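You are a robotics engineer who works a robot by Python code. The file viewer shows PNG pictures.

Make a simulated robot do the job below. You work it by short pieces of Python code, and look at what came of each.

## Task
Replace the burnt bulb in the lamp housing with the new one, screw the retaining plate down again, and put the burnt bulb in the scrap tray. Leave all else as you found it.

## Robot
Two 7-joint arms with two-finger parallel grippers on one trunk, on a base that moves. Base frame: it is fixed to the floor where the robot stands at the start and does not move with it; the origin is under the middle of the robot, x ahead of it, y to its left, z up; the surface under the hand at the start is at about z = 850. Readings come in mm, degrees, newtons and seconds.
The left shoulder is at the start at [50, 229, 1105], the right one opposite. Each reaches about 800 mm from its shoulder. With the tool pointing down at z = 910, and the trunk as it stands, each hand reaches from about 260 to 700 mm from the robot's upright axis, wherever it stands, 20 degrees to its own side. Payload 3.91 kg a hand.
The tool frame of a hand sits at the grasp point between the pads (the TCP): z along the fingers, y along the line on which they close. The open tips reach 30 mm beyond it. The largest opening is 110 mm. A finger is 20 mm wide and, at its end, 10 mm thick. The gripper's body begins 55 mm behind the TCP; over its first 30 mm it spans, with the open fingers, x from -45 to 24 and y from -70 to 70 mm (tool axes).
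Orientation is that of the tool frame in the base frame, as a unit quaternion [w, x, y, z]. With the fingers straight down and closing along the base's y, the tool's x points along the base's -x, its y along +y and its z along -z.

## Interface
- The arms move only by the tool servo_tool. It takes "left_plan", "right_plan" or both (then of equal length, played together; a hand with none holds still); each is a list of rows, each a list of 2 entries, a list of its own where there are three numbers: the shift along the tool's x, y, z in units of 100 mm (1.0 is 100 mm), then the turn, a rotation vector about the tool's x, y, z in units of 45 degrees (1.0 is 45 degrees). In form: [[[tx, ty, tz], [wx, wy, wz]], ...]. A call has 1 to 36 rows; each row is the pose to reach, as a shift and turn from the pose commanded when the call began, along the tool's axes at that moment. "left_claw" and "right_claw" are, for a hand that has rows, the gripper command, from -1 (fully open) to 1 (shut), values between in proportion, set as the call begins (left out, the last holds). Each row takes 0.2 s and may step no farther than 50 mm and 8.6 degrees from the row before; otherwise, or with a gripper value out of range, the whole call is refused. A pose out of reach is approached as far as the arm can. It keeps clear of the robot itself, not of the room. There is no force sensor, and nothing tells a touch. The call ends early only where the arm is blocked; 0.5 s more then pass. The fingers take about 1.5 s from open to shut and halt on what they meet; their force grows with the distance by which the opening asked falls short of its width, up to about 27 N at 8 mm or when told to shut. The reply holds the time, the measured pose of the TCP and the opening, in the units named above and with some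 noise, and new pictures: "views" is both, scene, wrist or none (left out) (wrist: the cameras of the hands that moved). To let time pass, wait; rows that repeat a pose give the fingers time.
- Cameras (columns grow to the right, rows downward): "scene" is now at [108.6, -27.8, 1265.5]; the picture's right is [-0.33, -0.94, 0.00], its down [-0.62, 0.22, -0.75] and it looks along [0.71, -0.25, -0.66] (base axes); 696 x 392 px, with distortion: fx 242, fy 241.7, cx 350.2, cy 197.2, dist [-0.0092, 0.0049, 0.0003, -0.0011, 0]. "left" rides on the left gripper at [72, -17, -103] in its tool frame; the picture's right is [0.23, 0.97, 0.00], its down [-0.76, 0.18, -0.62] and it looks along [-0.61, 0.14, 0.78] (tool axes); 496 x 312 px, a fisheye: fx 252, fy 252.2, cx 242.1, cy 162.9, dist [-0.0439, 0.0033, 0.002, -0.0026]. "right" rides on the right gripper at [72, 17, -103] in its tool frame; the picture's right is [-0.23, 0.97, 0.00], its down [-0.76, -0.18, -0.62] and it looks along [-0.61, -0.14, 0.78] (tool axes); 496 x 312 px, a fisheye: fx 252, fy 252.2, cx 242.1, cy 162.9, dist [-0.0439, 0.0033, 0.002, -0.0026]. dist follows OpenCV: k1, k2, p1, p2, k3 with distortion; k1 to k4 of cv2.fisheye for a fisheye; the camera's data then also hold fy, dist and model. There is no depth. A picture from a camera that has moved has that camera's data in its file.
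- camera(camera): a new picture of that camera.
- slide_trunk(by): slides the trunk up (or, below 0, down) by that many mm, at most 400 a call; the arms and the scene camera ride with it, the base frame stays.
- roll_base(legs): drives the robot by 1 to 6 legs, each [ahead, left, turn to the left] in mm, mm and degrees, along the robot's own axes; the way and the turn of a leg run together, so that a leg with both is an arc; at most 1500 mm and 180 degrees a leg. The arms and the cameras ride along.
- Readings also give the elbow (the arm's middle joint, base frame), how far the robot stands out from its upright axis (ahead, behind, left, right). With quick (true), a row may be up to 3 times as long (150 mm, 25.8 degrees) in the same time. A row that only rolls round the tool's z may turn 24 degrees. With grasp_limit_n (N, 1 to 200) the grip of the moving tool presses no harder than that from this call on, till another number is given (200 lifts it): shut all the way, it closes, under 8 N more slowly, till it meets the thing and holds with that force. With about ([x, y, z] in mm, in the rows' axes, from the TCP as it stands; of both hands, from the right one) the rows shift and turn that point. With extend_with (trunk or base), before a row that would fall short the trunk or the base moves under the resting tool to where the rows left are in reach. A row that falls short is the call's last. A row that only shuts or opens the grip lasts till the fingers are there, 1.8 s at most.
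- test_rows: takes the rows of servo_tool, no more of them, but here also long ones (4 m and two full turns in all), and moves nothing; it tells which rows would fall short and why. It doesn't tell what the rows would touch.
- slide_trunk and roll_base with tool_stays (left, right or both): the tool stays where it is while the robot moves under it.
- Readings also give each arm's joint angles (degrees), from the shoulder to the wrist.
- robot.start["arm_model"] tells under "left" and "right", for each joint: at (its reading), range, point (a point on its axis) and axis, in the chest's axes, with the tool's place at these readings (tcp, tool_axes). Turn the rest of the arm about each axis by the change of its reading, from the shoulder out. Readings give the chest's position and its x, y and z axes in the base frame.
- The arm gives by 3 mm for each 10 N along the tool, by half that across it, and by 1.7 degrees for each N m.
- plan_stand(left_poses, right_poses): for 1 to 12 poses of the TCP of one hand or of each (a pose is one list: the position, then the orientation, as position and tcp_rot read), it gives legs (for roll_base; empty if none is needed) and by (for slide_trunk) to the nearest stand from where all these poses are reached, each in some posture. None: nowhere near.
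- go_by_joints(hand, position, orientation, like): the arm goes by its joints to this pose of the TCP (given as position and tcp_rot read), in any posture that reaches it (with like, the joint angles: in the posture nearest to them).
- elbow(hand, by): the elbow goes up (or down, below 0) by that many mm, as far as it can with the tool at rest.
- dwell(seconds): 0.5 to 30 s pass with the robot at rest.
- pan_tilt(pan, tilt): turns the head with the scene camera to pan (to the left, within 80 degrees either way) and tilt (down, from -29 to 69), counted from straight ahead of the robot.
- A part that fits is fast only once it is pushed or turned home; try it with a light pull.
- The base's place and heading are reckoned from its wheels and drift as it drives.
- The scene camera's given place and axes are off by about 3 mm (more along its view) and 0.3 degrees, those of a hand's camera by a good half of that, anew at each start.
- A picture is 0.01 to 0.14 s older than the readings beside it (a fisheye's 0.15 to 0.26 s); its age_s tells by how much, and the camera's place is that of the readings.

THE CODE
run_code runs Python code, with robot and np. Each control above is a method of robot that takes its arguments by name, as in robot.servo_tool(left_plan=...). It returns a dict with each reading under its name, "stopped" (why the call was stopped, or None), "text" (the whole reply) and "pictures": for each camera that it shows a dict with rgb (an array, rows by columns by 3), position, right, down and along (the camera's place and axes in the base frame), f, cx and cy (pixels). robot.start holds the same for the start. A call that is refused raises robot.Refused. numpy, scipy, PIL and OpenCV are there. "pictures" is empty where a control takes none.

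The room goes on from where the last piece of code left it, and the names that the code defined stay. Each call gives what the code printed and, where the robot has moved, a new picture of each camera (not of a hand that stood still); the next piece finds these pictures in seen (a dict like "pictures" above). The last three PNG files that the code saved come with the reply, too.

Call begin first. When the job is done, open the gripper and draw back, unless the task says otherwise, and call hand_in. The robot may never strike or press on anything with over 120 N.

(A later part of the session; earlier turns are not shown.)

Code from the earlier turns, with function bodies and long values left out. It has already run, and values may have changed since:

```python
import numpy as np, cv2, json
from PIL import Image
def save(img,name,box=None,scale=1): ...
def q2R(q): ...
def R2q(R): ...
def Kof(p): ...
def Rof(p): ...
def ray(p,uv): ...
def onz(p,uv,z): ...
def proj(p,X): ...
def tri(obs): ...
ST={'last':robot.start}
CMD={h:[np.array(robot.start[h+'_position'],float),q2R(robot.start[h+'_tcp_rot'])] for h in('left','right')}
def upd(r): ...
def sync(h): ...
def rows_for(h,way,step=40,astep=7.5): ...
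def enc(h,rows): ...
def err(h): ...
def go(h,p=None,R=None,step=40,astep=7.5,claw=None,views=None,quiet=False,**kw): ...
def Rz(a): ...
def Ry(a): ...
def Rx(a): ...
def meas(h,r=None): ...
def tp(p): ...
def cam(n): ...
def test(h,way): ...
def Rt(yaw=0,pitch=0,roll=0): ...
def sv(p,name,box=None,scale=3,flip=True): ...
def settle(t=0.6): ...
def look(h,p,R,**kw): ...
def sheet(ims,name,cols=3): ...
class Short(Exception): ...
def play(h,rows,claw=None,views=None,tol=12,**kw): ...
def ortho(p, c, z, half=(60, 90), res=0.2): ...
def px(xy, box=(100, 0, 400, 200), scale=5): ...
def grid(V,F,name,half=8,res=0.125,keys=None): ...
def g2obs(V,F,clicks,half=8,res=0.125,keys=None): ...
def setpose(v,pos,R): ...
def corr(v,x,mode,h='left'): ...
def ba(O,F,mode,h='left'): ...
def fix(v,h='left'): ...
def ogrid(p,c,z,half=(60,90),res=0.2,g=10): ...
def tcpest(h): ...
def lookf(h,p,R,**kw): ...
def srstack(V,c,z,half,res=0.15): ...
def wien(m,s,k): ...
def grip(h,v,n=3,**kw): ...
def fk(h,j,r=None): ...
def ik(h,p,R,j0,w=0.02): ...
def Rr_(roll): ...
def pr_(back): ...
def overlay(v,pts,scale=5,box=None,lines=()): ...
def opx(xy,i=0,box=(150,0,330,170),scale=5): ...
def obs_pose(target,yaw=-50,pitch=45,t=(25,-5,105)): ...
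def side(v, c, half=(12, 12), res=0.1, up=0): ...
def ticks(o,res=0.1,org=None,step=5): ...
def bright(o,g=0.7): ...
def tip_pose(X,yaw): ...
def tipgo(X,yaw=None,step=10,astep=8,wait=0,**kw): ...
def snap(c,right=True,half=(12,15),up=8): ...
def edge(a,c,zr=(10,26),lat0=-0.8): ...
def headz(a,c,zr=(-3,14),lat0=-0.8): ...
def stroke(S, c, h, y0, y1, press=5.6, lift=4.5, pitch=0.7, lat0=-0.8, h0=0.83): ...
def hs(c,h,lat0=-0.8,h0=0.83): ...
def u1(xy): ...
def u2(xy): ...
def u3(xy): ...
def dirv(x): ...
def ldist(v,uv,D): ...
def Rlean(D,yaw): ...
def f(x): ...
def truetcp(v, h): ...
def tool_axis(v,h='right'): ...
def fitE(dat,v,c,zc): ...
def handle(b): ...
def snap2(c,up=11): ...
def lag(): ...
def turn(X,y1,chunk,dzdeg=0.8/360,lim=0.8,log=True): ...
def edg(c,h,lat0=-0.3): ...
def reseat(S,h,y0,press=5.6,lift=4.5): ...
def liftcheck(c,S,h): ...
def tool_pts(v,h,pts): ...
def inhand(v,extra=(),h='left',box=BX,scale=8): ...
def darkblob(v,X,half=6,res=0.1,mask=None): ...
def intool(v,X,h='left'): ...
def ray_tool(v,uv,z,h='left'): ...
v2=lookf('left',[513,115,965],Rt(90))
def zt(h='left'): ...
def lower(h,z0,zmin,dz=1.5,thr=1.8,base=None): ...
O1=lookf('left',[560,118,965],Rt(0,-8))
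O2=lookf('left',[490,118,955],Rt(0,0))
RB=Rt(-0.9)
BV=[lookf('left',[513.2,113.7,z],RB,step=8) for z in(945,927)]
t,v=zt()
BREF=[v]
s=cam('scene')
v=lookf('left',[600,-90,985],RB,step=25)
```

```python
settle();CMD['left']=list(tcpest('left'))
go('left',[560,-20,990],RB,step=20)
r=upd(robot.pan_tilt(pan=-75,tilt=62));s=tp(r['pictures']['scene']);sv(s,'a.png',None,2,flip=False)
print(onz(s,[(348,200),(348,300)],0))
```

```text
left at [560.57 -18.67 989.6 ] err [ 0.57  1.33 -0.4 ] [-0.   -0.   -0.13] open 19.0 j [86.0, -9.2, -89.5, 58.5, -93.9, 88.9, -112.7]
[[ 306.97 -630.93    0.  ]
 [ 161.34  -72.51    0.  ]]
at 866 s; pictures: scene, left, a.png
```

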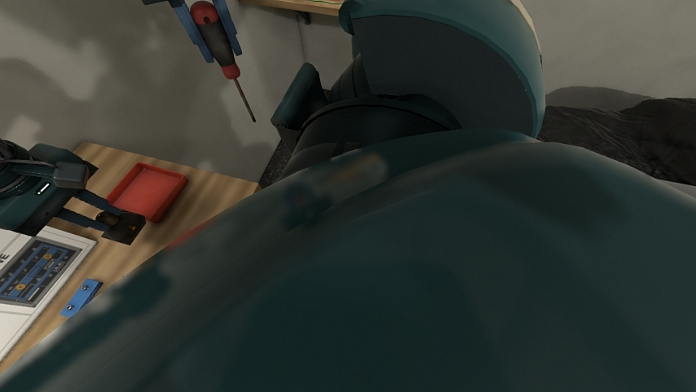

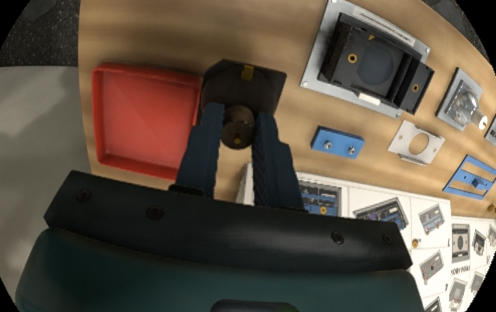

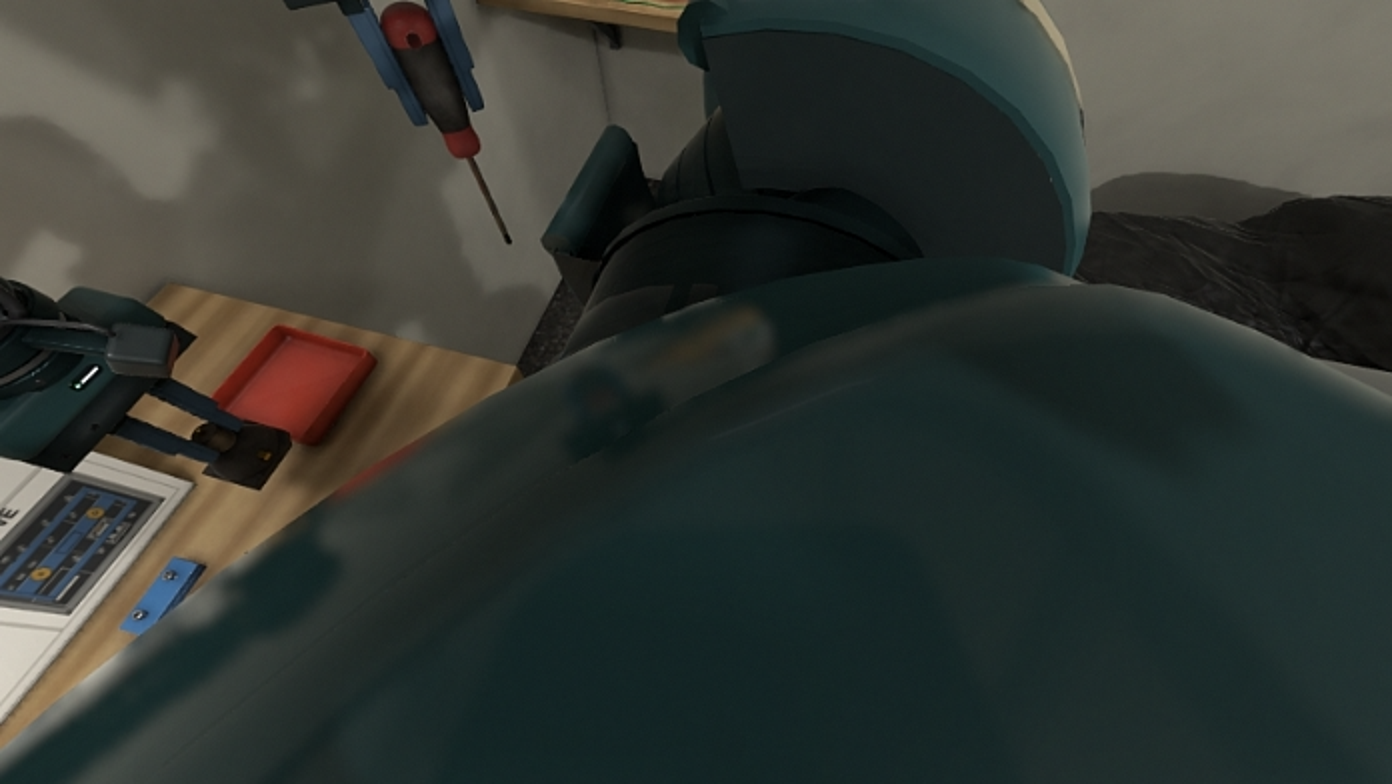

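```python
upd(robot.pan_tilt(pan=0,tilt=50))
r=upd(robot.roll_base(legs=[[0,0,-16]]));settle(1);print(ST['last']['robot x, y, heading'])
for h in('left','right'): CMD[h]=list(tcpest(h))
print(CMD['left'])
test('left',[([620,-105,985],RB),([620,-105,920],RB)])
```

```text
[109.5, 62.2, -37.1]
[array([ 509.64, -149.07,  990.66]), array([[-0.96,  0.29,  0.  ],
       [ 0.29,  0.96,  0.  ],
       [-0.  ,  0.  , -1.  ]])]
every row is in reach
at 870 s; pictures: scene, right, left
```

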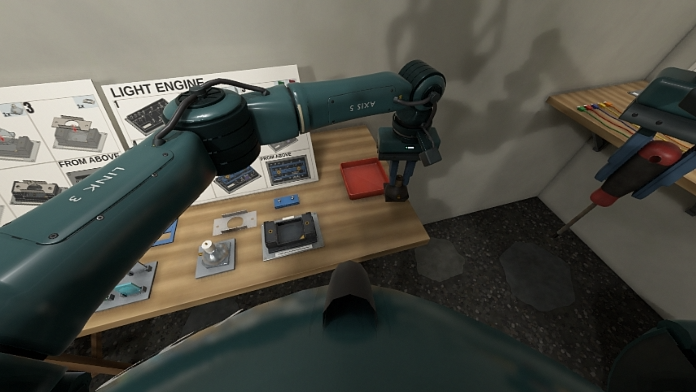

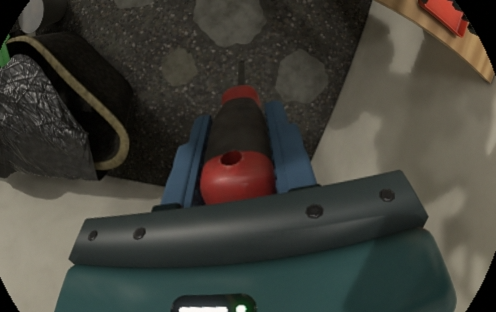

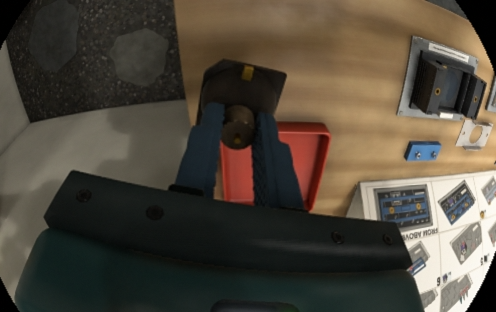

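```python
v=lookf('left',[622,-106,975],Rt(-2),step=20)
Image.fromarray(bright(ogrid(v,(630,-105),872,(90,90),0.25))).save('a.png')
```

```text
at [ 622.03 -103.89  973.3 ] err [ 0.03  2.11 -1.7 ] [-0.11 -0.02 -0.33] [85.1, -9.4, -89.5, 34.6, -93.7, 86.7, -121.2]
at 873 s; pictures: scene, left, a.png
```

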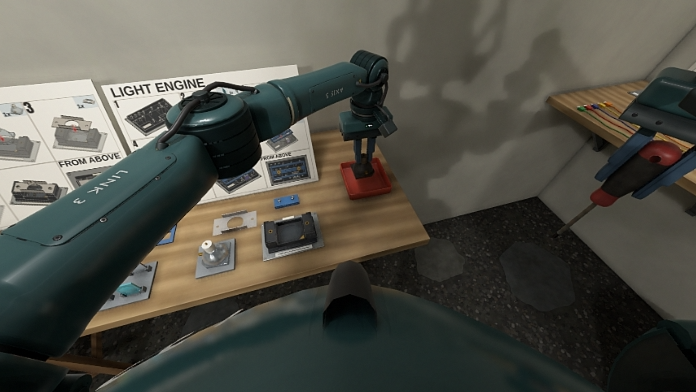

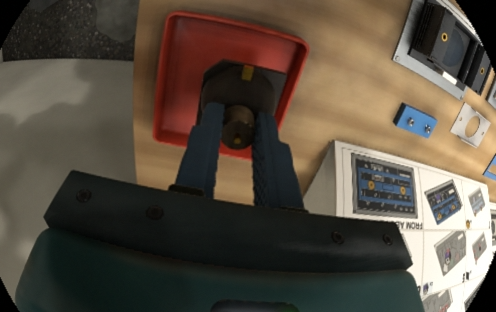

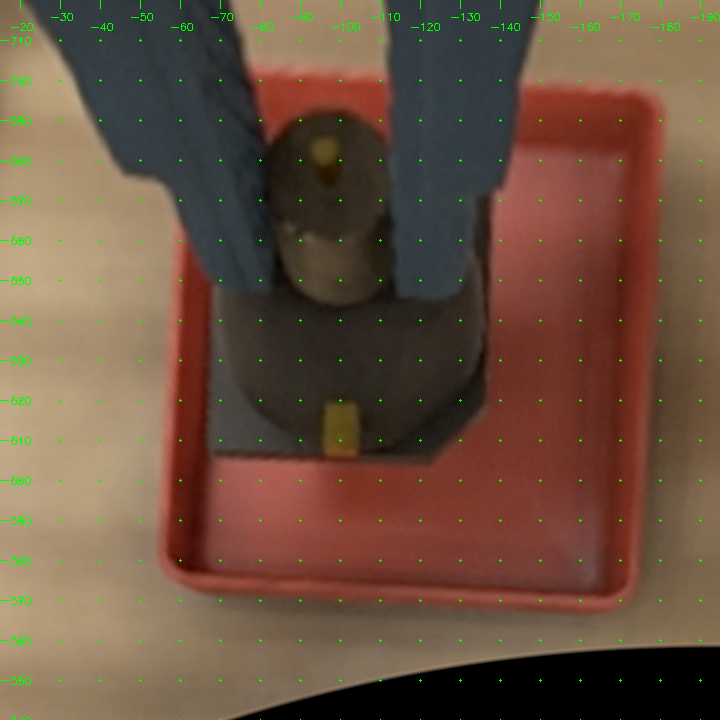

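```python
go('left',[622,-109,945],Rt(-2),step=10,quiet=True)
z,t,v=lower('left',932,908,base=-0.6,thr=2.0);print(z,t)
```

```text
[(930.5, 930.5), (929.0, 929.1), (927.5, 927.2), (926.0, 926.1), (924.5, 925.2), (923.0, 924.0), (921.5, 922.4), (920.0, 922.3)]
920.0 922.3302172263159
at 882 s; pictures: scene, left
```

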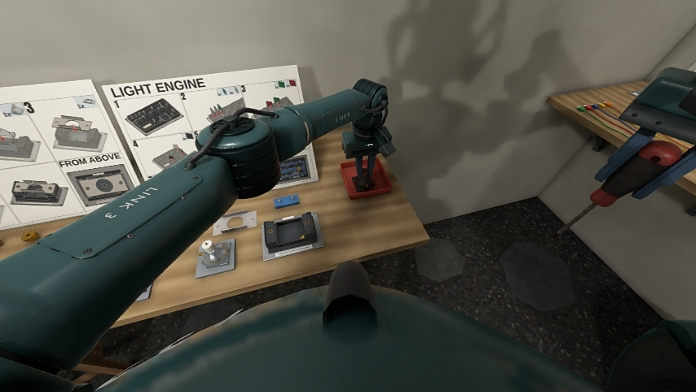

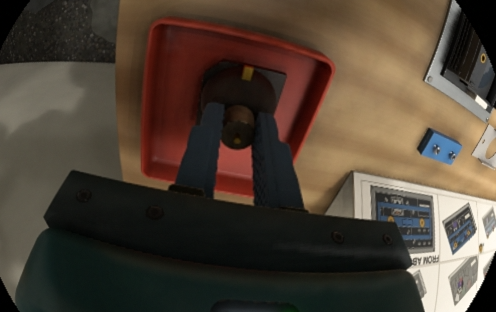

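```python
go('left',[622,-109,921.8],Rt(-2),step=2,quiet=True)
grip('left',0.2,4)
v=lookf('left',[622,-109,990],Rt(-2),step=12);sv(v,'a.png',(120,0,360,170),4)
go('left',[510,-60,1010],Rt(-10),step=25)
r=upd(robot.roll_base(legs=[[0,0,16.3]]));settle(1);print(ST['last']['robot x, y, heading'])
for h in('left','right'): CMD[h]=list(tcpest(h))
print(CMD)
upd(robot.pan_tilt(pan=0,tilt=50));
```

```text
left opening 44.3
at [ 621.83 -107.38  989.9 ] err [-0.17  1.62 -0.1 ] [-0.09 -0.13  0.03] [86.6, -10.1, -89.2, 33.9, -93.0, 88.0, -121.3]
left at [ 509.65  -59.91 1011.3 ] err [-0.35  0.09  1.3 ] [ 0.01 -0.11  0.38] open 44.3 j [88.0, 9.1, -88.7, 83.4, -92.2, 90.7, -98.5]
[107.7, 67.9, -20.2]
{'left': [array([ 537.53,   73.18, 1010.02]), array([[-0.99, -0.12,  0.  ],
       [-0.12,  0.99, -0.  ],
       [-0.  , -0.  , -1.  ]])], 'right': [array([ 405.6 , -267.88, 1148.21]), array([[-0.65,  0.76, -0.  ],
       [ 0.76,  0.65,  0.  ],
       [ 0.  , -0.  , -1.  ]])]}
at 891 s; pictures: scene, right, left, a.png
```

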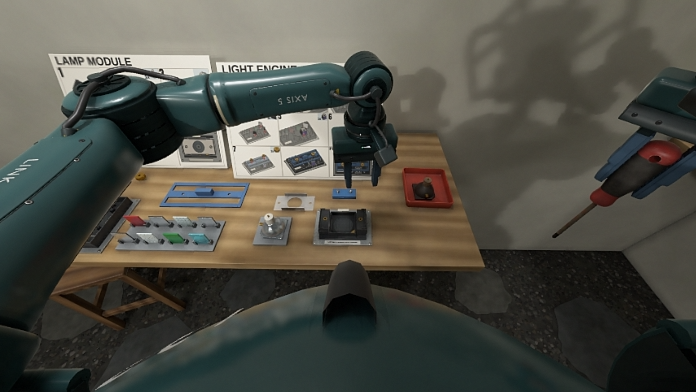

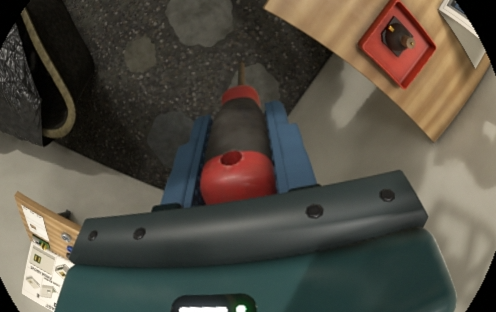

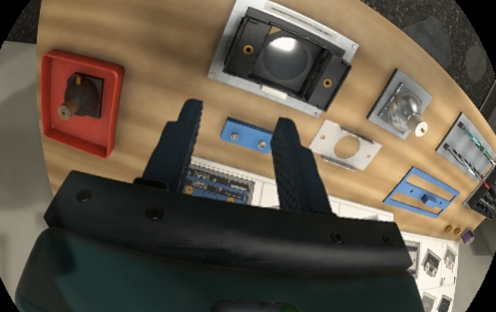

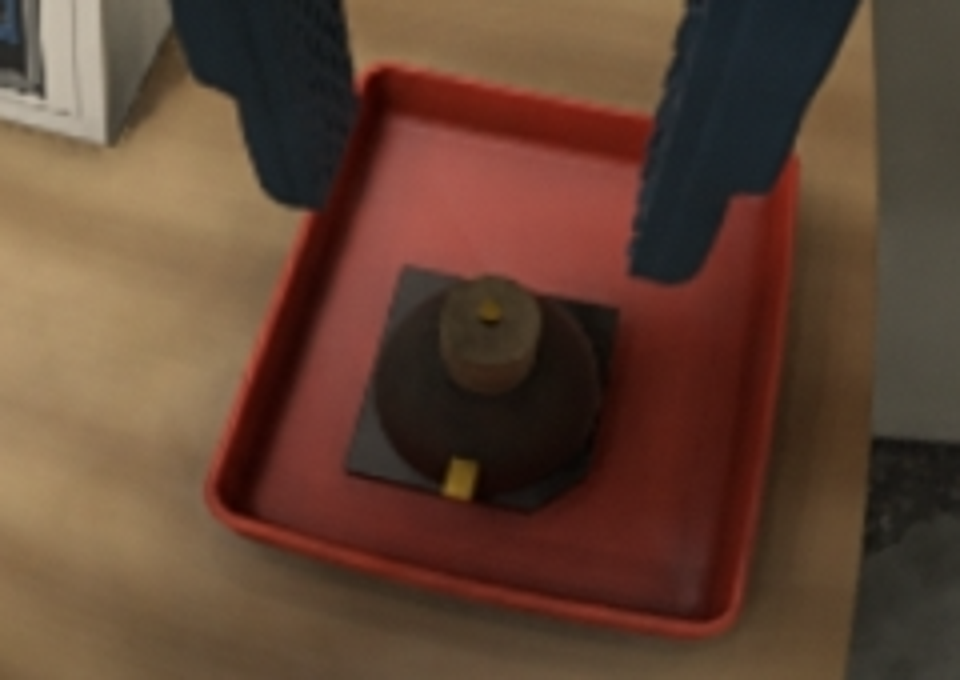

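```python
go('left',[540,115,975],Rt(0),claw=-1,quiet=True)
HV=[lookf('left',[555,118,965],Rt(0,-5)),lookf('left',[513,130,965],Rt(90)),lookf('left',[500,115,965],Rt(180))]
def brass(v,X,half=7,res=0.1):
    o=ortho(v,X,X[2],(half,half),res).astype(float);g=o[...,0]-o[...,2];m=(g>0.5*np.percentile(g,97)).astype(np.uint8)
    n,lab,st,ce=cv2.connectedComponentsWithStats(m);i=1+np.argmax(st[1:,4]);cs,_=cv2.findContours((lab==i).astype(np.uint8),cv2.RETR_EXTERNAL,cv2.CHAIN_APPROX_NONE)
    (cx,cy),ab,_=cv2.fitEllipse(cv2.convexHull(max(cs,key=len)));return X+np.array([half-cy*res,half-cx*res,0]),np.array(ab)*res
IL=np.array([513.5,157.2,884.5]);IR=np.array([512.3,73.2,884.5])
for v in HV: print(brass(v,IL),brass(v,IR))
for v in (O1,O2,BV[0],BV[1],BREF[0],BREF[3]): print('old',brass(v,IL)[0],brass(v,IR)[0])
sheet([bright(ogrid(v,(513,115),868,(42,62),0.2),0.6) for v in HV],'a.png',3)
NV=[lookf('left',[505,285,975],Rt(180)),lookf('left',[505,310,965],Rt(90,-5)),lookf('left',[535,290,965],Rt(0,-8))]
sheet([ogrid(v,(502,283),858,(45,45),0.16) for v in NV],'b.png',3)
```

```text
at [555.   118.81 964.9 ] err [-0.    0.81 -0.1 ] [-0.07 -0.12 -0.12] [83.5, 14.2, -90.6, 79.9, -91.2, 88.7, -114.6]
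at [513.32 129.88 964.5 ] err [ 0.32 -0.12 -0.5 ] [ 0.04  0.25 -0.12] [82.1, 20.4, -89.8, 96.3, -97.4, 88.1, -14.1]
at [500.33 113.74 964.9 ] err [ 0.33 -1.26 -0.1 ] [-0.11 -0.02 -0.11] [78.4, 18.1, -85.8, 97.5, -100.8, 91.9, 78.7]
(array([514.19, 156.08, 884.5 ]), array([9.27, 9.48])) (array([512.83,  71.54, 884.5 ]), array([9.14, 9.27]))
(array([514.72, 156.41, 884.5 ]), array([9.24, 9.44])) (array([513.46,  71.65, 884.5 ]), array([8.34, 9.08]))
(array([514.68, 155.65, 884.5 ]), array([8.98, 9.37])) (array([513.18,  71.39, 884.5 ]), array([9.25, 9.47]))
old [514.86 157.38 884.5 ] [513.56  72.76 884.5 ]
old [514.68 156.37 884.5 ] [513.48  71.89 884.5 ]
old [514.41 156.87 884.5 ] [513.47  72.43 884.5 ]
old [514.68 156.95 884.5 ] [513.53  72.1  884.5 ]
old [514.46 157.59 884.5 ] [513.45  72.65 884.5 ]
old [514.12 156.58 884.5 ] [513.05  71.9  884.5 ]
at [505.4 284.3 977. ] err [ 0.4 -0.7  2. ] [-0.13  0.09  0.01] [79.4, 47.2, -84.4, 110.1, -97.5, 90.3, 62.4]
at [504.09 309.63 965.4 ] err [-0.91 -0.37  0.4 ] [ 0.16 -0.14 -0.15] [79.5, 53.7, -86.1, 110.6, -94.9, 83.8, -33.6]
at [534.22 290.86 965.3 ] err [-0.78  0.86  0.3 ] [ 0.08 -0.06 -0.15] [82.0, 42.0, -87.9, 95.9, -89.8, 92.1, -126.4]
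at 910 s; pictures: scene, left, a.png, b.png
```

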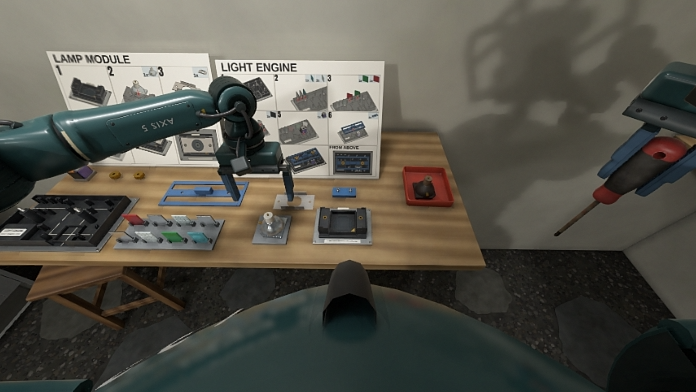

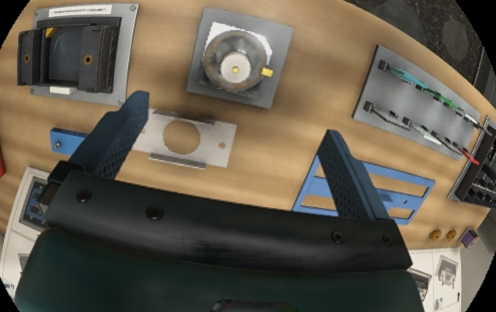

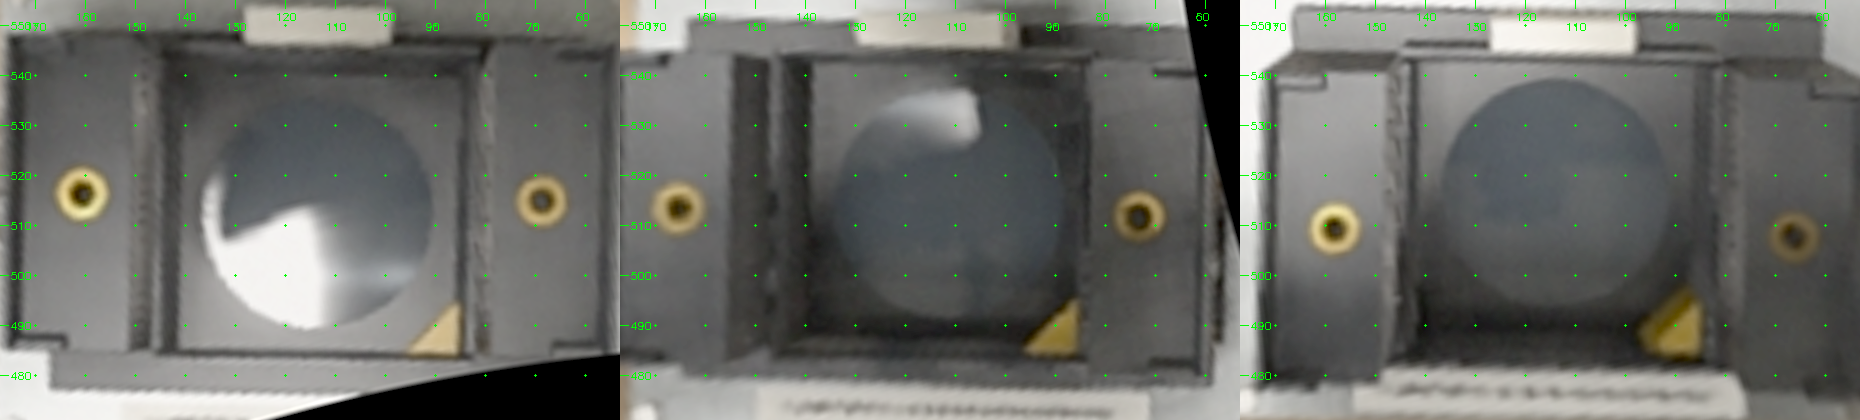

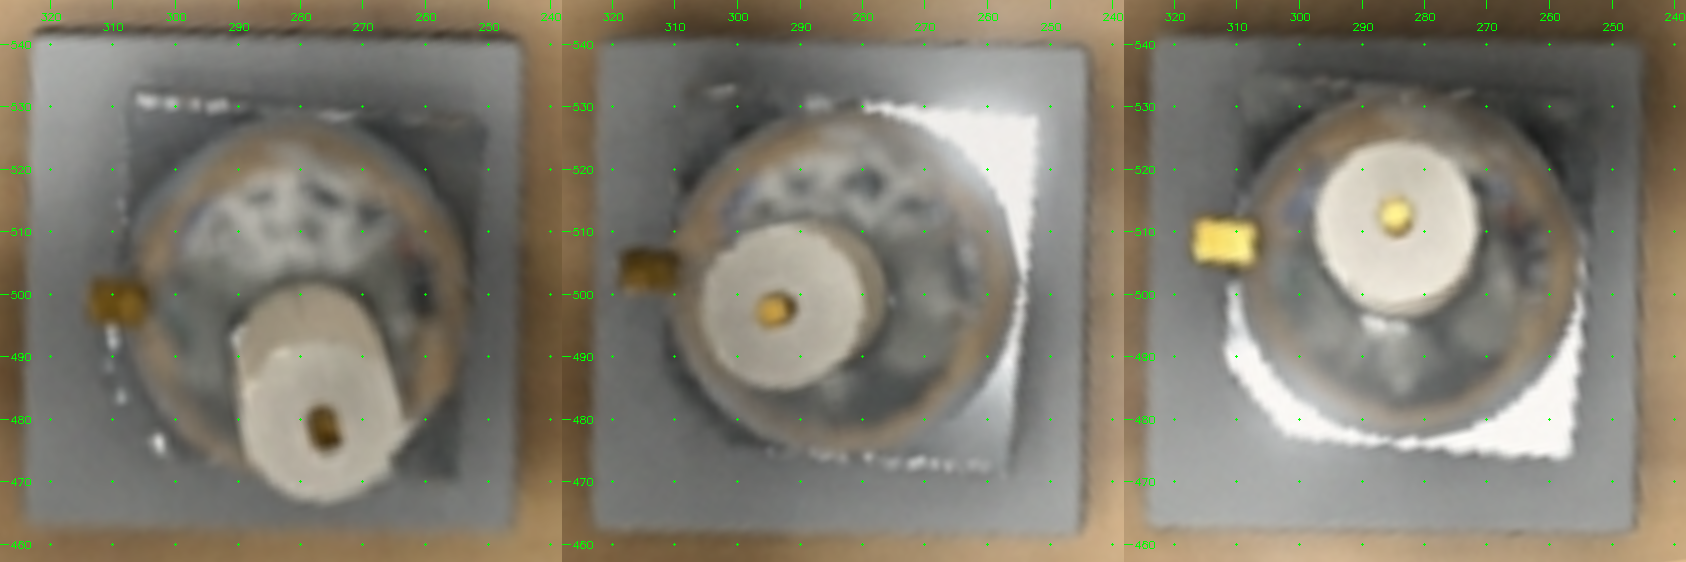

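```python
def edgefit(v,z,a,b,w=2.5,sign=0,res=0.1):
    # subpixel edge between points a and b (u,v) on plane z; returns angle (deg) and midpoint
    a=np.array(a,float);b=np.array(b,float);t=(b-a)/np.linalg.norm(b-a);n=np.array([-t[1],t[0]]);ss=np.arange(0,np.linalg.norm(b-a),0.5);ws=np.arange(-w,w,res)
    Pn=a+ss[:,None,None]*t+ws[None,:,None]*n;X=np.c_[Pn.reshape(-1,2),np.full(Pn.size//2,z)]
    uv=proj(v,X).reshape(len(ss),len(ws),2).astype(np.float32);g=cv2.remap(v['rgb'].astype(np.float32).mean(2),uv[...,0],uv[...,1],cv2.INTER_CUBIC)
    gr=np.gradient(cv2.GaussianBlur(g,(0,0),2),axis=1)
    if sign==0: m=gr.mean(0);sign=1 if m.max()>-m.min() else -1
    gr=gr*sign;wt=np.clip(gr-0.5*gr.max(1,keepdims=True),0,None);e=(wt*ws).sum(1)/np.maximum(wt.sum(1),1e-9)
    c=np.polyfit(ss,e,1);r=e-np.polyval(c,ss);k=np.abs(r)<2*r.std()+1e-9;c=np.polyfit(ss[k],e[k],1)
    ang=np.degrees(np.arctan2(t[1],t[0])+np.arctan(c[0]));mid=a+t*ss.mean()+n*np.polyval(c,ss.mean())
    return round((ang+45)%90-45,2),mid,round(r[k].std(),2)
print(edgefit(NV[1],858,(530.3,272),(528.7,254),1.5),edgefit(NV[1],858,(527,252),(508,253.5),1.5),edgefit(NV[1],858,(527,252),(488,255.5),1.2))
print(edgefit(NV[2],858,(477.3,300),(474,259),1.2),edgefit(NV[2],858,(475.5,256.5),(495,254.7),1.5))
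print('stand',edgefit(NV[2],858,(463,320),(462,250),2),edgefit(NV[1],858,(465,245.5),(537,244),2))
def blob(v,X,chan,half=3.5,res=0.1):
    o=ortho(v,X,X[2],(half,half),res).astype(float);g=chan(o);m=(g>0.5*(g.max()+np.percentile(g,10)));ys,xs=np.nonzero(m);return X+np.array([half-ys.mean()*res,half-xs.mean()*res,0])
gold=lambda o:(o[...,0]-o[...,2])/(o.sum(2)+30)
X=np.array([502.5,281.5,912.5])
for it in range(2):
    X,e=tri([(v,proj(v,blob(v,X,gold,4.5))) for v in NV]);print(X,e)
NB=X
for v in (BREF[-1],):
    p,R=truetcp(v,'left');print(p,np.degrees(np.arctan2(R[1,1],R[0,1]))-90)
    Image.fromarray(bright(ogrid(v,p,p[2]-64,(40,40),0.1),0.5)).save('a.png')
```

```text
(np.float64(-4.34), array([529.34, 263.05]), np.float64(0.06)) (np.float64(-4.4), array([517.51, 252.56]), np.float64(0.09)) (np.float64(-4.64), array([507.55, 253.4 ]), np.float64(0.12))
(np.float64(-4.18), array([475.36, 279.59]), np.float64(0.1)) (np.float64(-5.24), array([485.22, 255.7 ]), np.float64(0.07))
stand (np.float64(-0.67), array([462.63, 285.  ]), np.float64(0.08)) (np.float64(-0.96), array([500.99, 244.85]), np.float64(0.07))
[503.12 281.75 912.49] [array([-0.1,  0.1]), array([-0.7,  0.4]), array([-0.5, -0.6])]
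[503.12 281.75 912.49] [array([-0.1,  0.1]), array([-0.7,  0.4]), array([-0.5, -0.6])]
[513.64 114.49 984.42] -0.9259337250089885
at 910 s; pictures: a.png
```

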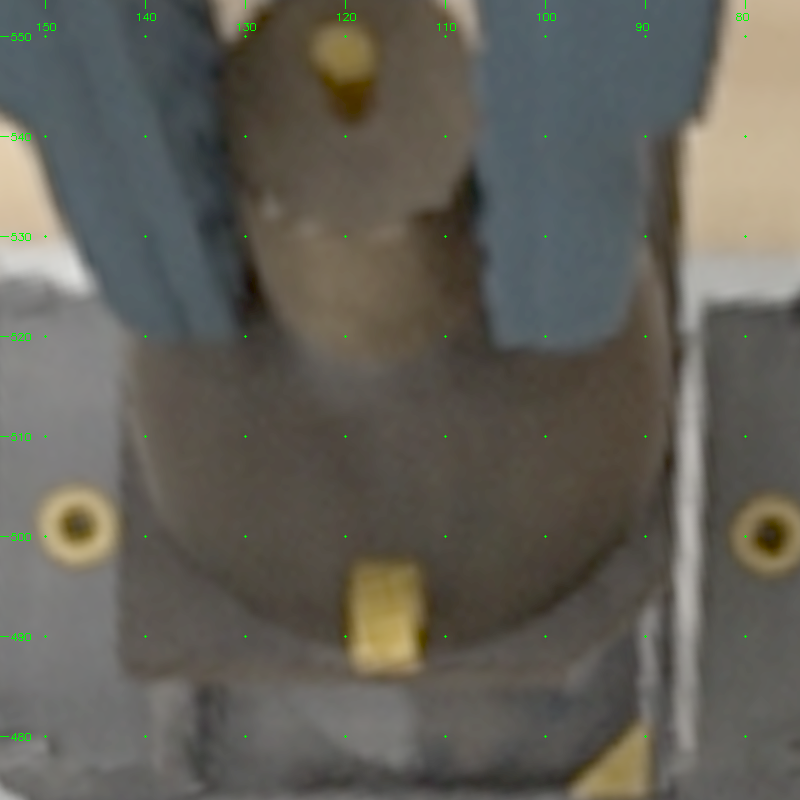

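```python
RN=Rt(85.5)
go('left',[503.1,281.7,965],RN,claw=0.3,step=15,quiet=True);grip('left',0.3,3)
NG=[lookf('left',[503.1,281.7,z],RN,step=8) for z in(945,927.5)]
for v in NG: print(truetcp(v,'left')[0],intool(v,blob(v,NB,gold,4.5)))
v=BV[1];print('old bulb',intool(v,blob(v,np.array([513.2,115,913.8]),gold,4.5)));v=BREF[0];print('old bulb held',intool(v,blob(v,np.array([513.2,115,913.8]),gold,4.5)))
sheet([bright(overlay(v,tool_pts(v,'left',[(0,0,30),(0,0,16),(0,0,11)]),4.5,(150,40,330,190)),0.9) for v in NG],'a.png',2)
```

```text
left opening 38.0
at [503.48 281.13 945.5 ] err [ 0.38 -0.57  0.5 ] [-0.07 -0.09 -0.01] [77.5, 46.6, -87.7, 109.4, -100.4, 86.4, -31.7]
at [503.39 281.1  928.3 ] err [ 0.29 -0.6   0.8 ] [-0.07 -0.09 -0.01] [75.8, 46.2, -88.6, 108.5, -102.2, 84.7, -31.9]
[503.69 281.51 946.29] [-0.05  0.26 33.79]
[503.4  280.84 929.71] [-0.96  0.53 17.21]
old bulb [-1.29  0.22 13.26]
old bulb held [-1.07 -0.16 15.14]
at 917 s; pictures: scene, left, a.png
```

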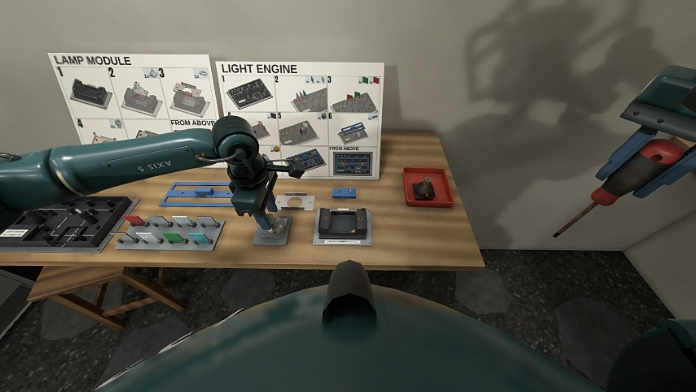

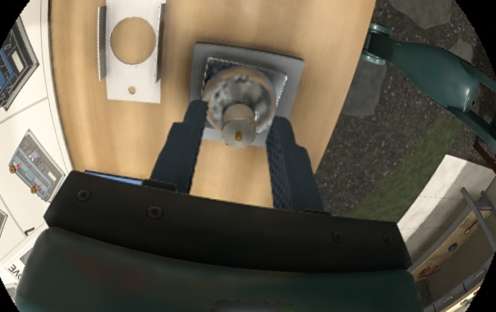

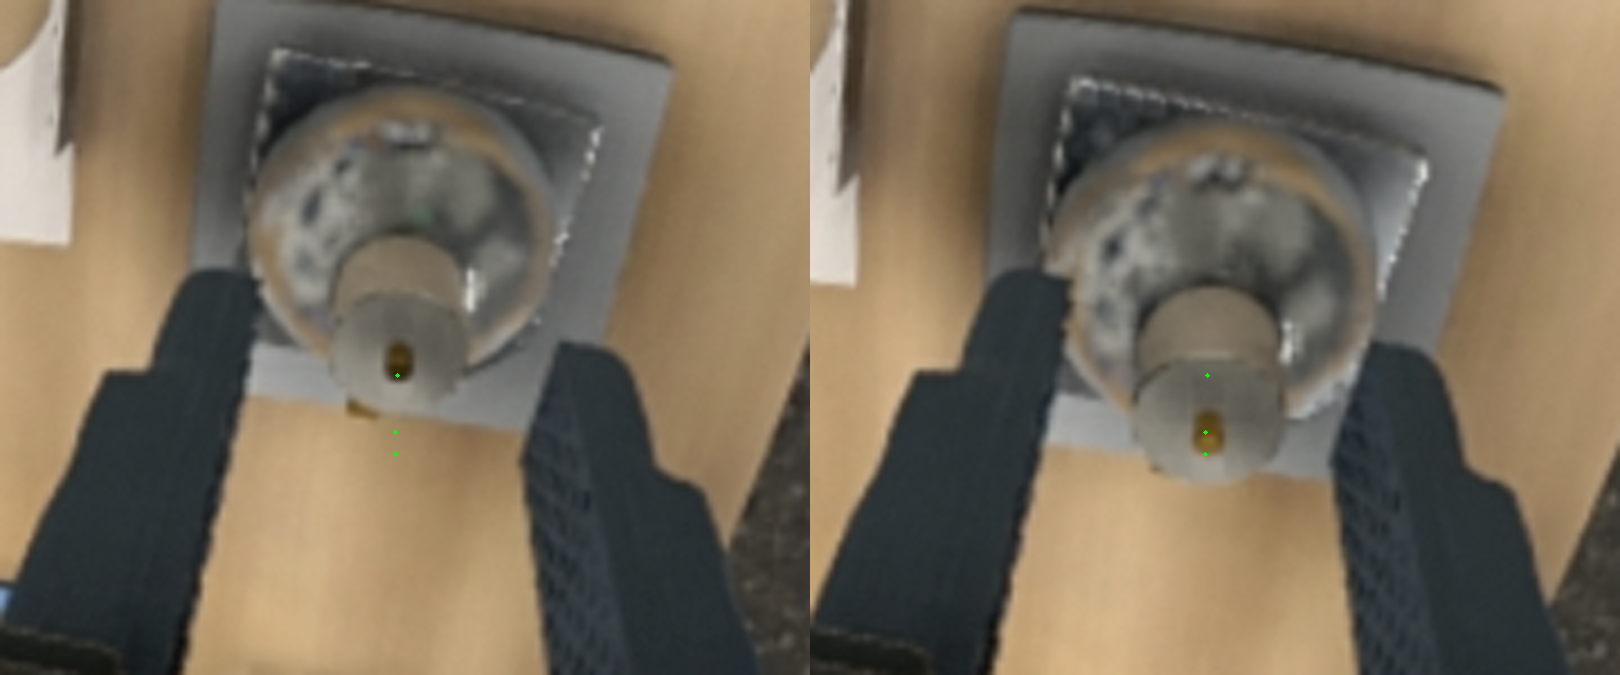

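```python
go('left',[502.8,281.9,926],RN,step=2,quiet=True)
grip('left',1,8,grasp_limit_n=16);t,N0=zt();print(t,intool(N0,blob(N0,NB,gold,4.5)))
N1=lookf('left',[502.8,281.9,985],RN,step=8)
def toolortho(v,z,half=38,res=0.1,h='left'):
    p,R=truetcp(v,h);xs=half-np.arange(int(2*half/res))*res;ys=-half+np.arange(int(2*half/res))*res
    Y,X=np.meshgrid(ys,xs);Pn=p+np.c_[X.ravel(),Y.ravel(),np.full(X.size,z)]@R.T
    uv=proj(v,Pn).reshape(X.shape+(2,)).astype(np.float32);o=cv2.remap(v['rgb'],uv[...,0],uv[...,1],cv2.INTER_CUBIC);return o
def box(o,hw=28,half=38,res=0.1,c=(0,0)):
    o=o.copy()
    for sx in(-1,1):
        for t in range(-hw,hw+1,4):
            for x,y in((sx*hw,t),(t,sx*hw)): cv2.circle(o,(int(round((y+c[1]+half)/res)),int(round((half-x-c[0])/res))),1,(0,255,0),-1)
    return o
sheet([box(bright(toolortho(BREF[-1],66,res=0.12),0.5),res=0.12),box(toolortho(N0,66,res=0.12),res=0.12),box(toolortho(N1,66,res=0.12),res=0.12)],'a.png',3)
```

```text
left opening 19.0
[501.76 280.65 928.38] [-0.79 -0.12 15.89]
at [502.72 281.17 987.3 ] err [-0.08 -0.73  2.3 ] [-0.07 -0.09 -0.01] [81.1, 47.0, -84.6, 110.9, -96.2, 91.0, -31.1]
at 923 s; pictures: scene, left, a.png
```

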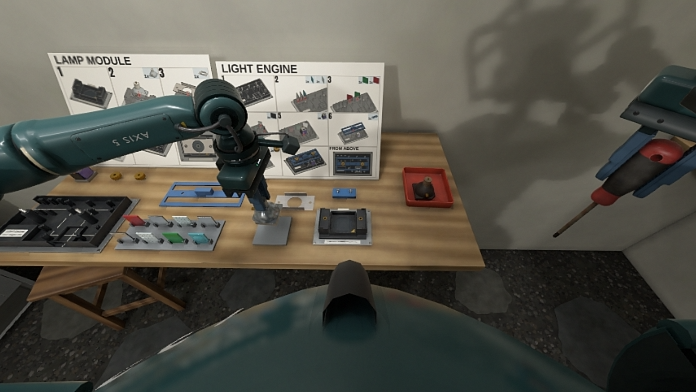

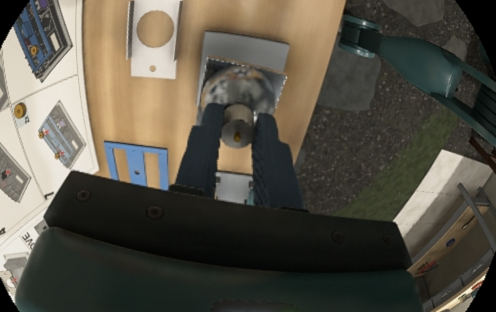

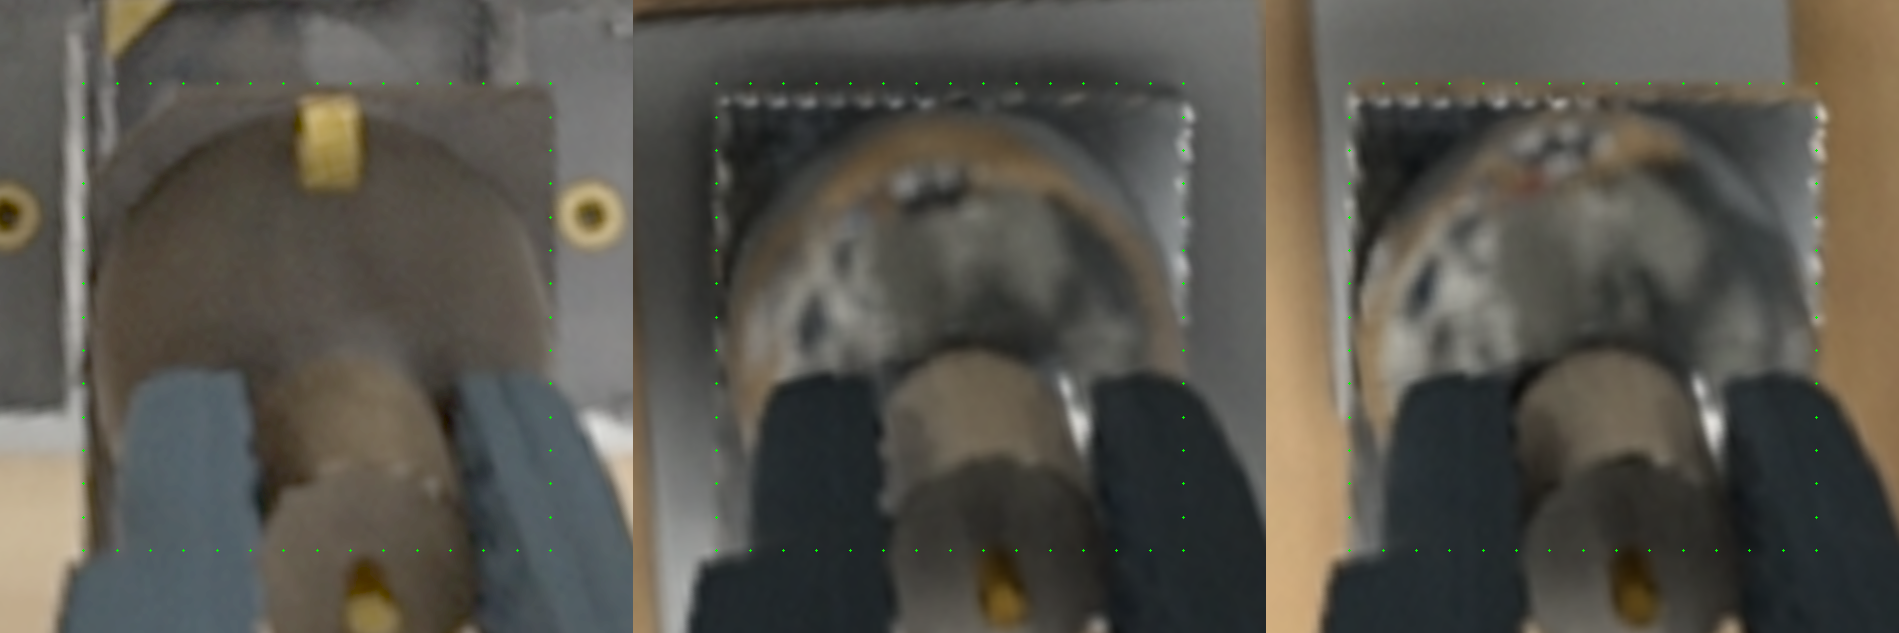

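```python
IL=np.array([514.5,156.0,885.5]);IR=np.array([513.15,71.7,885.5])
def ins(v,dl=(0,0,0)):
    a,da=brass(v,IL+dl);b,db=brass(v,IR+dl);a=intool(v,a);b=intool(v,b);d=a-b
    return (a+b)/2,round(float((np.degrees(np.arctan2(d[0],d[1]))+90)%180-90),2),round(float(np.linalg.norm(d)),2),np.r_[da,db].min().round(1)
for v in BREF: print('old',ins(v,(0,0.8,0)))
RS=Rt(179.1)
go('left',[505,220,990],Rt(135),step=20,quiet=True)
go('left',[513.8,113.8,985],RS,step=20,quiet=True)
for z in(985,965):
    v=lookf('left',[513.8,113.8,z],RS,step=8);print(ins(v))
Image.fromarray(bright(overlay(v,[],5,(140,10,340,170)))).save('a.png')
```

```text
old (array([-0.99, -0.07, 43.44]), 0.14, 84.36, np.float64(9.1))
old (array([-0.53,  0.01, 46.49]), 0.15, 84.39, np.float64(9.1))
old (array([-0.3 ,  0.  , 50.15]), 0.18, 84.13, np.float64(9.1))
old (array([-0.2 , -0.07, 56.14]), 0.16, 84.13, np.float64(9.1))
old (array([-0.09,  0.03, 63.99]), 0.19, 84.05, np.float64(9.2))
old (array([-0.  ,  0.19, 98.92]), 0.18, 84.02, np.float64(9.3))
at [513.91 113.66 986.5 ] err [ 0.11 -0.14  1.5 ] [-0.07 -0.25 -0.26] [81.9, 17.5, -84.8, 95.3, -97.7, 93.4, 76.0]
(array([  0.4 ,  -0.87, 102.35]), 0.14, 84.71, np.float64(9.2))
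at [512.96 113.63 966.1 ] err [-0.84 -0.17  1.1 ] [-0.07 -0.25 -0.26] [80.1, 17.4, -86.2, 94.8, -99.6, 91.5, 75.6]
(array([ 0.8 , -0.93, 81.6 ]), 0.2, 84.06, np.float64(9.2))
at 929 s; pictures: scene, left, a.png
```

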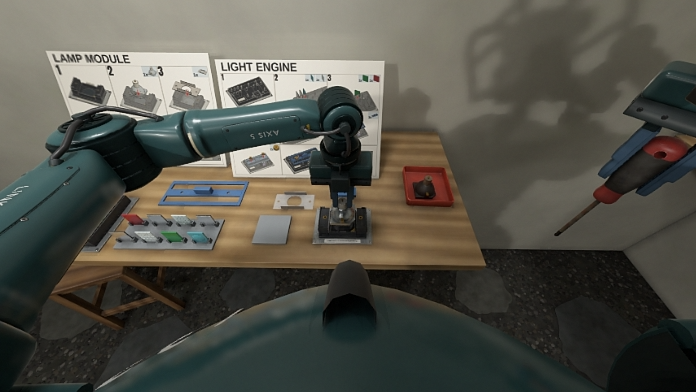

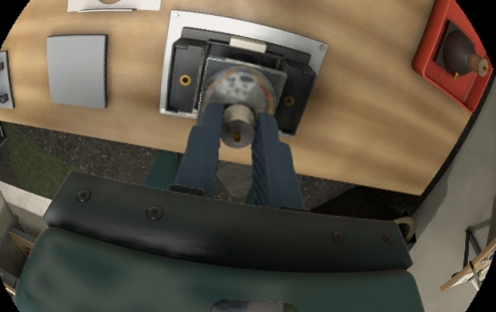

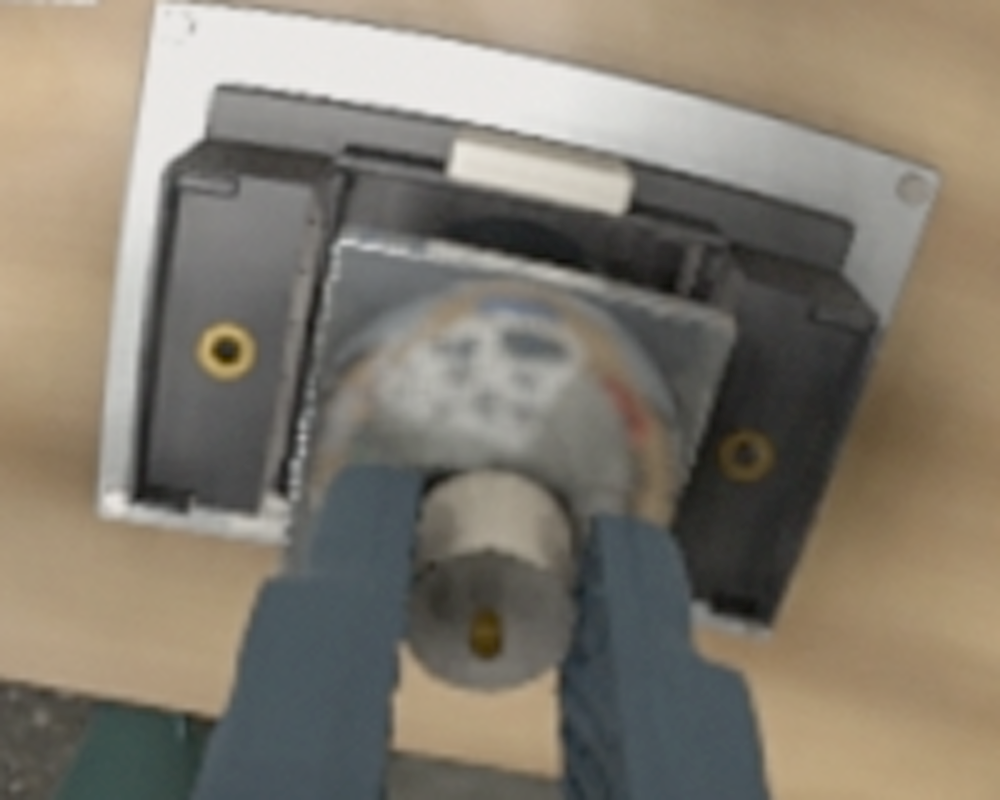

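```python
p=np.array([514.5,114.7,965.]);ims=[]
for z in(952,943,939,936,933,930.5,928.5):
    p[2]=z;go('left',p.copy(),RS,step=3,quiet=True);t,v=zt();m,a,dd,dm=ins(v);print(z,t,m,a,dd,dm)
    ims.append(bright(overlay(v,[],2.2,(140,10,340,170))))
    if t[2]-z>3.8: print('stopped');break
    if z>=939 and dm>8.5: p[:2]+=0.8*(RS@np.array([m[0]-0.0,m[1]-0.0,0]))[:2]
sheet(ims,'a.png',4)
```

```text
952 [512.51 114.54 954.34] [ 0.01  0.29 68.84] 0.2 84.57 8.9
943 [513.34 114.72 945.36] [-0.57 -0.06 59.86] 0.19 84.54 9.0
939 [513.59 114.65 940.83] [-0.38  0.1  55.33] -0.37 84.19 9.0
936 [513.4  113.34 937.25] [-0.18 -0.6  51.75] -0.39 84.2 9.0
933 [512.84 114.13 935.42] [-0.48 -0.54 49.92] -0.32 84.56 9.0
930.5 [513.78 114.06 932.63] [-0.28  0.19 47.13] -0.32 84.37 9.0
928.5 [513.75 114.1  929.76] [ 0.31  0.28 44.26] -0.3 83.86 8.8
at 938 s; pictures: scene, left, a.png
```

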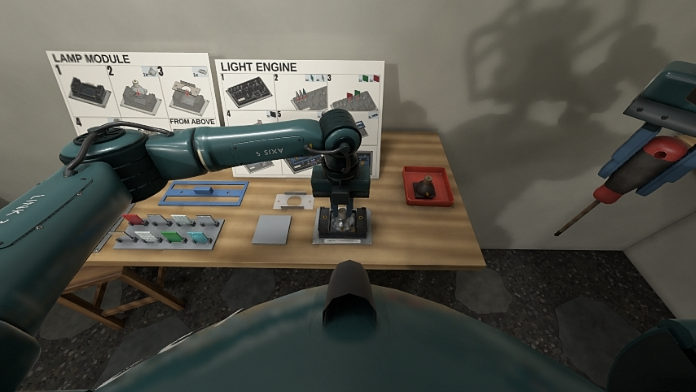

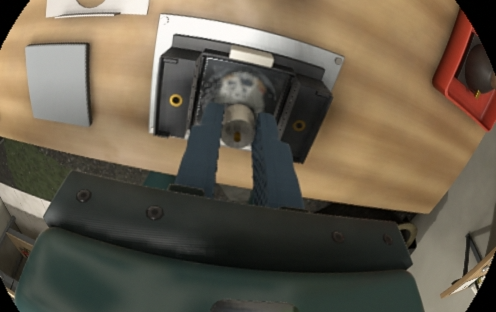

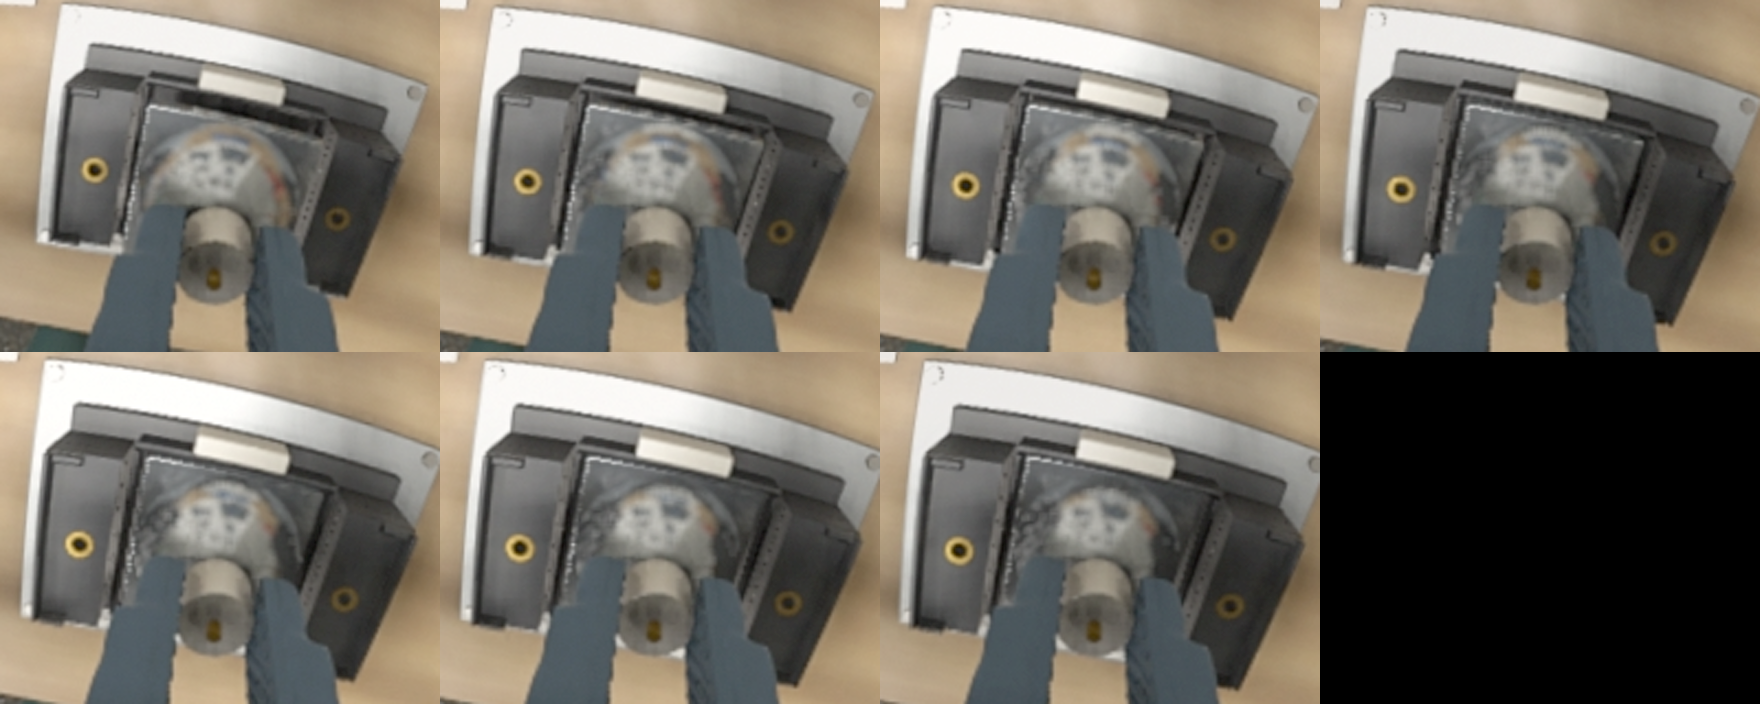

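```python
for z in(927,925.5,924.5):
    p[2]=z;go('left',p.copy(),RS,step=2,quiet=True);t,v=zt();print(z,t,ins(v))
p[2]=927.8;go('left',p.copy(),RS,step=2,quiet=True)
grip('left',0.3,4)
p[2]=965;go('left',p.copy(),RS,step=8,quiet=True)
go('left',[520,115,970],Rt(90),claw=-1,quiet=True)
Q=[lookf('left',[520,125,965],Rt(90)),lookf('left',[555,118,965],Rt(0,-8)),lookf('left',[490,118,955],Rt(0))]
X=np.array([513.8,114,913.8])
for it in range(2): X,e=tri([(v,proj(v,blob(v,X,gold,4.5))) for v in Q])
print('new pin',X,e)
X=np.array([513.8,114.8,913.8])
for it in range(2): X,e=tri([(v,proj(v,blob(v,X,gold,4.5))) for v in (O1,O2,v2)])
print('old pin',X,e)
sv(Q[1],'a.png',(130,0,350,150),6);sv(Q[2],'b.png',(130,30,350,180),6)
```

```text
927 [513.88 114.12 929.66] (array([ 0.31,  0.26, 44.16]), -0.3, 83.79, np.float64(8.8))
925.5 [513.72 114.54 930.68] (array([-0.3 ,  0.36, 45.18]), -0.37, 84.44, np.float64(8.8))
924.5 [513.95 114.52 930.51] (array([-0.56,  0.32, 45.01]), -0.4, 84.45, np.float64(8.9))
left opening 38.2
at [519.71 125.32 965.4 ] err [-0.29  0.32  0.4 ] [ 0.12 -0.22  0.13] [82.7, 19.1, -89.3, 94.6, -97.2, 88.9, -14.4]
at [554.65 117.72 965.9 ] err [-0.35 -0.28  0.9 ] [-0.05  0.03 -0.03] [83.1, 13.1, -88.7, 77.0, -89.3, 91.7, -116.3]
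at [488.8  115.21 954.  ] err [-1.2  -2.79 -1.  ] [-0.13  0.09 -0.11] [82.4, 19.0, -91.6, 99.7, -97.6, 87.2, -99.1]
new pin [512.35 114.13 915.  ] [array([ 1.4, -0.5]), array([0.3, 1.4]), array([0.2, 0. ])]
old pin [514.37 114.07 912.73] [array([ 0.4, -1.1]), array([0.2, 0.7]), array([-0.5, -0.7])]
at 953 s; pictures: scene, left, a.png, b.png
```

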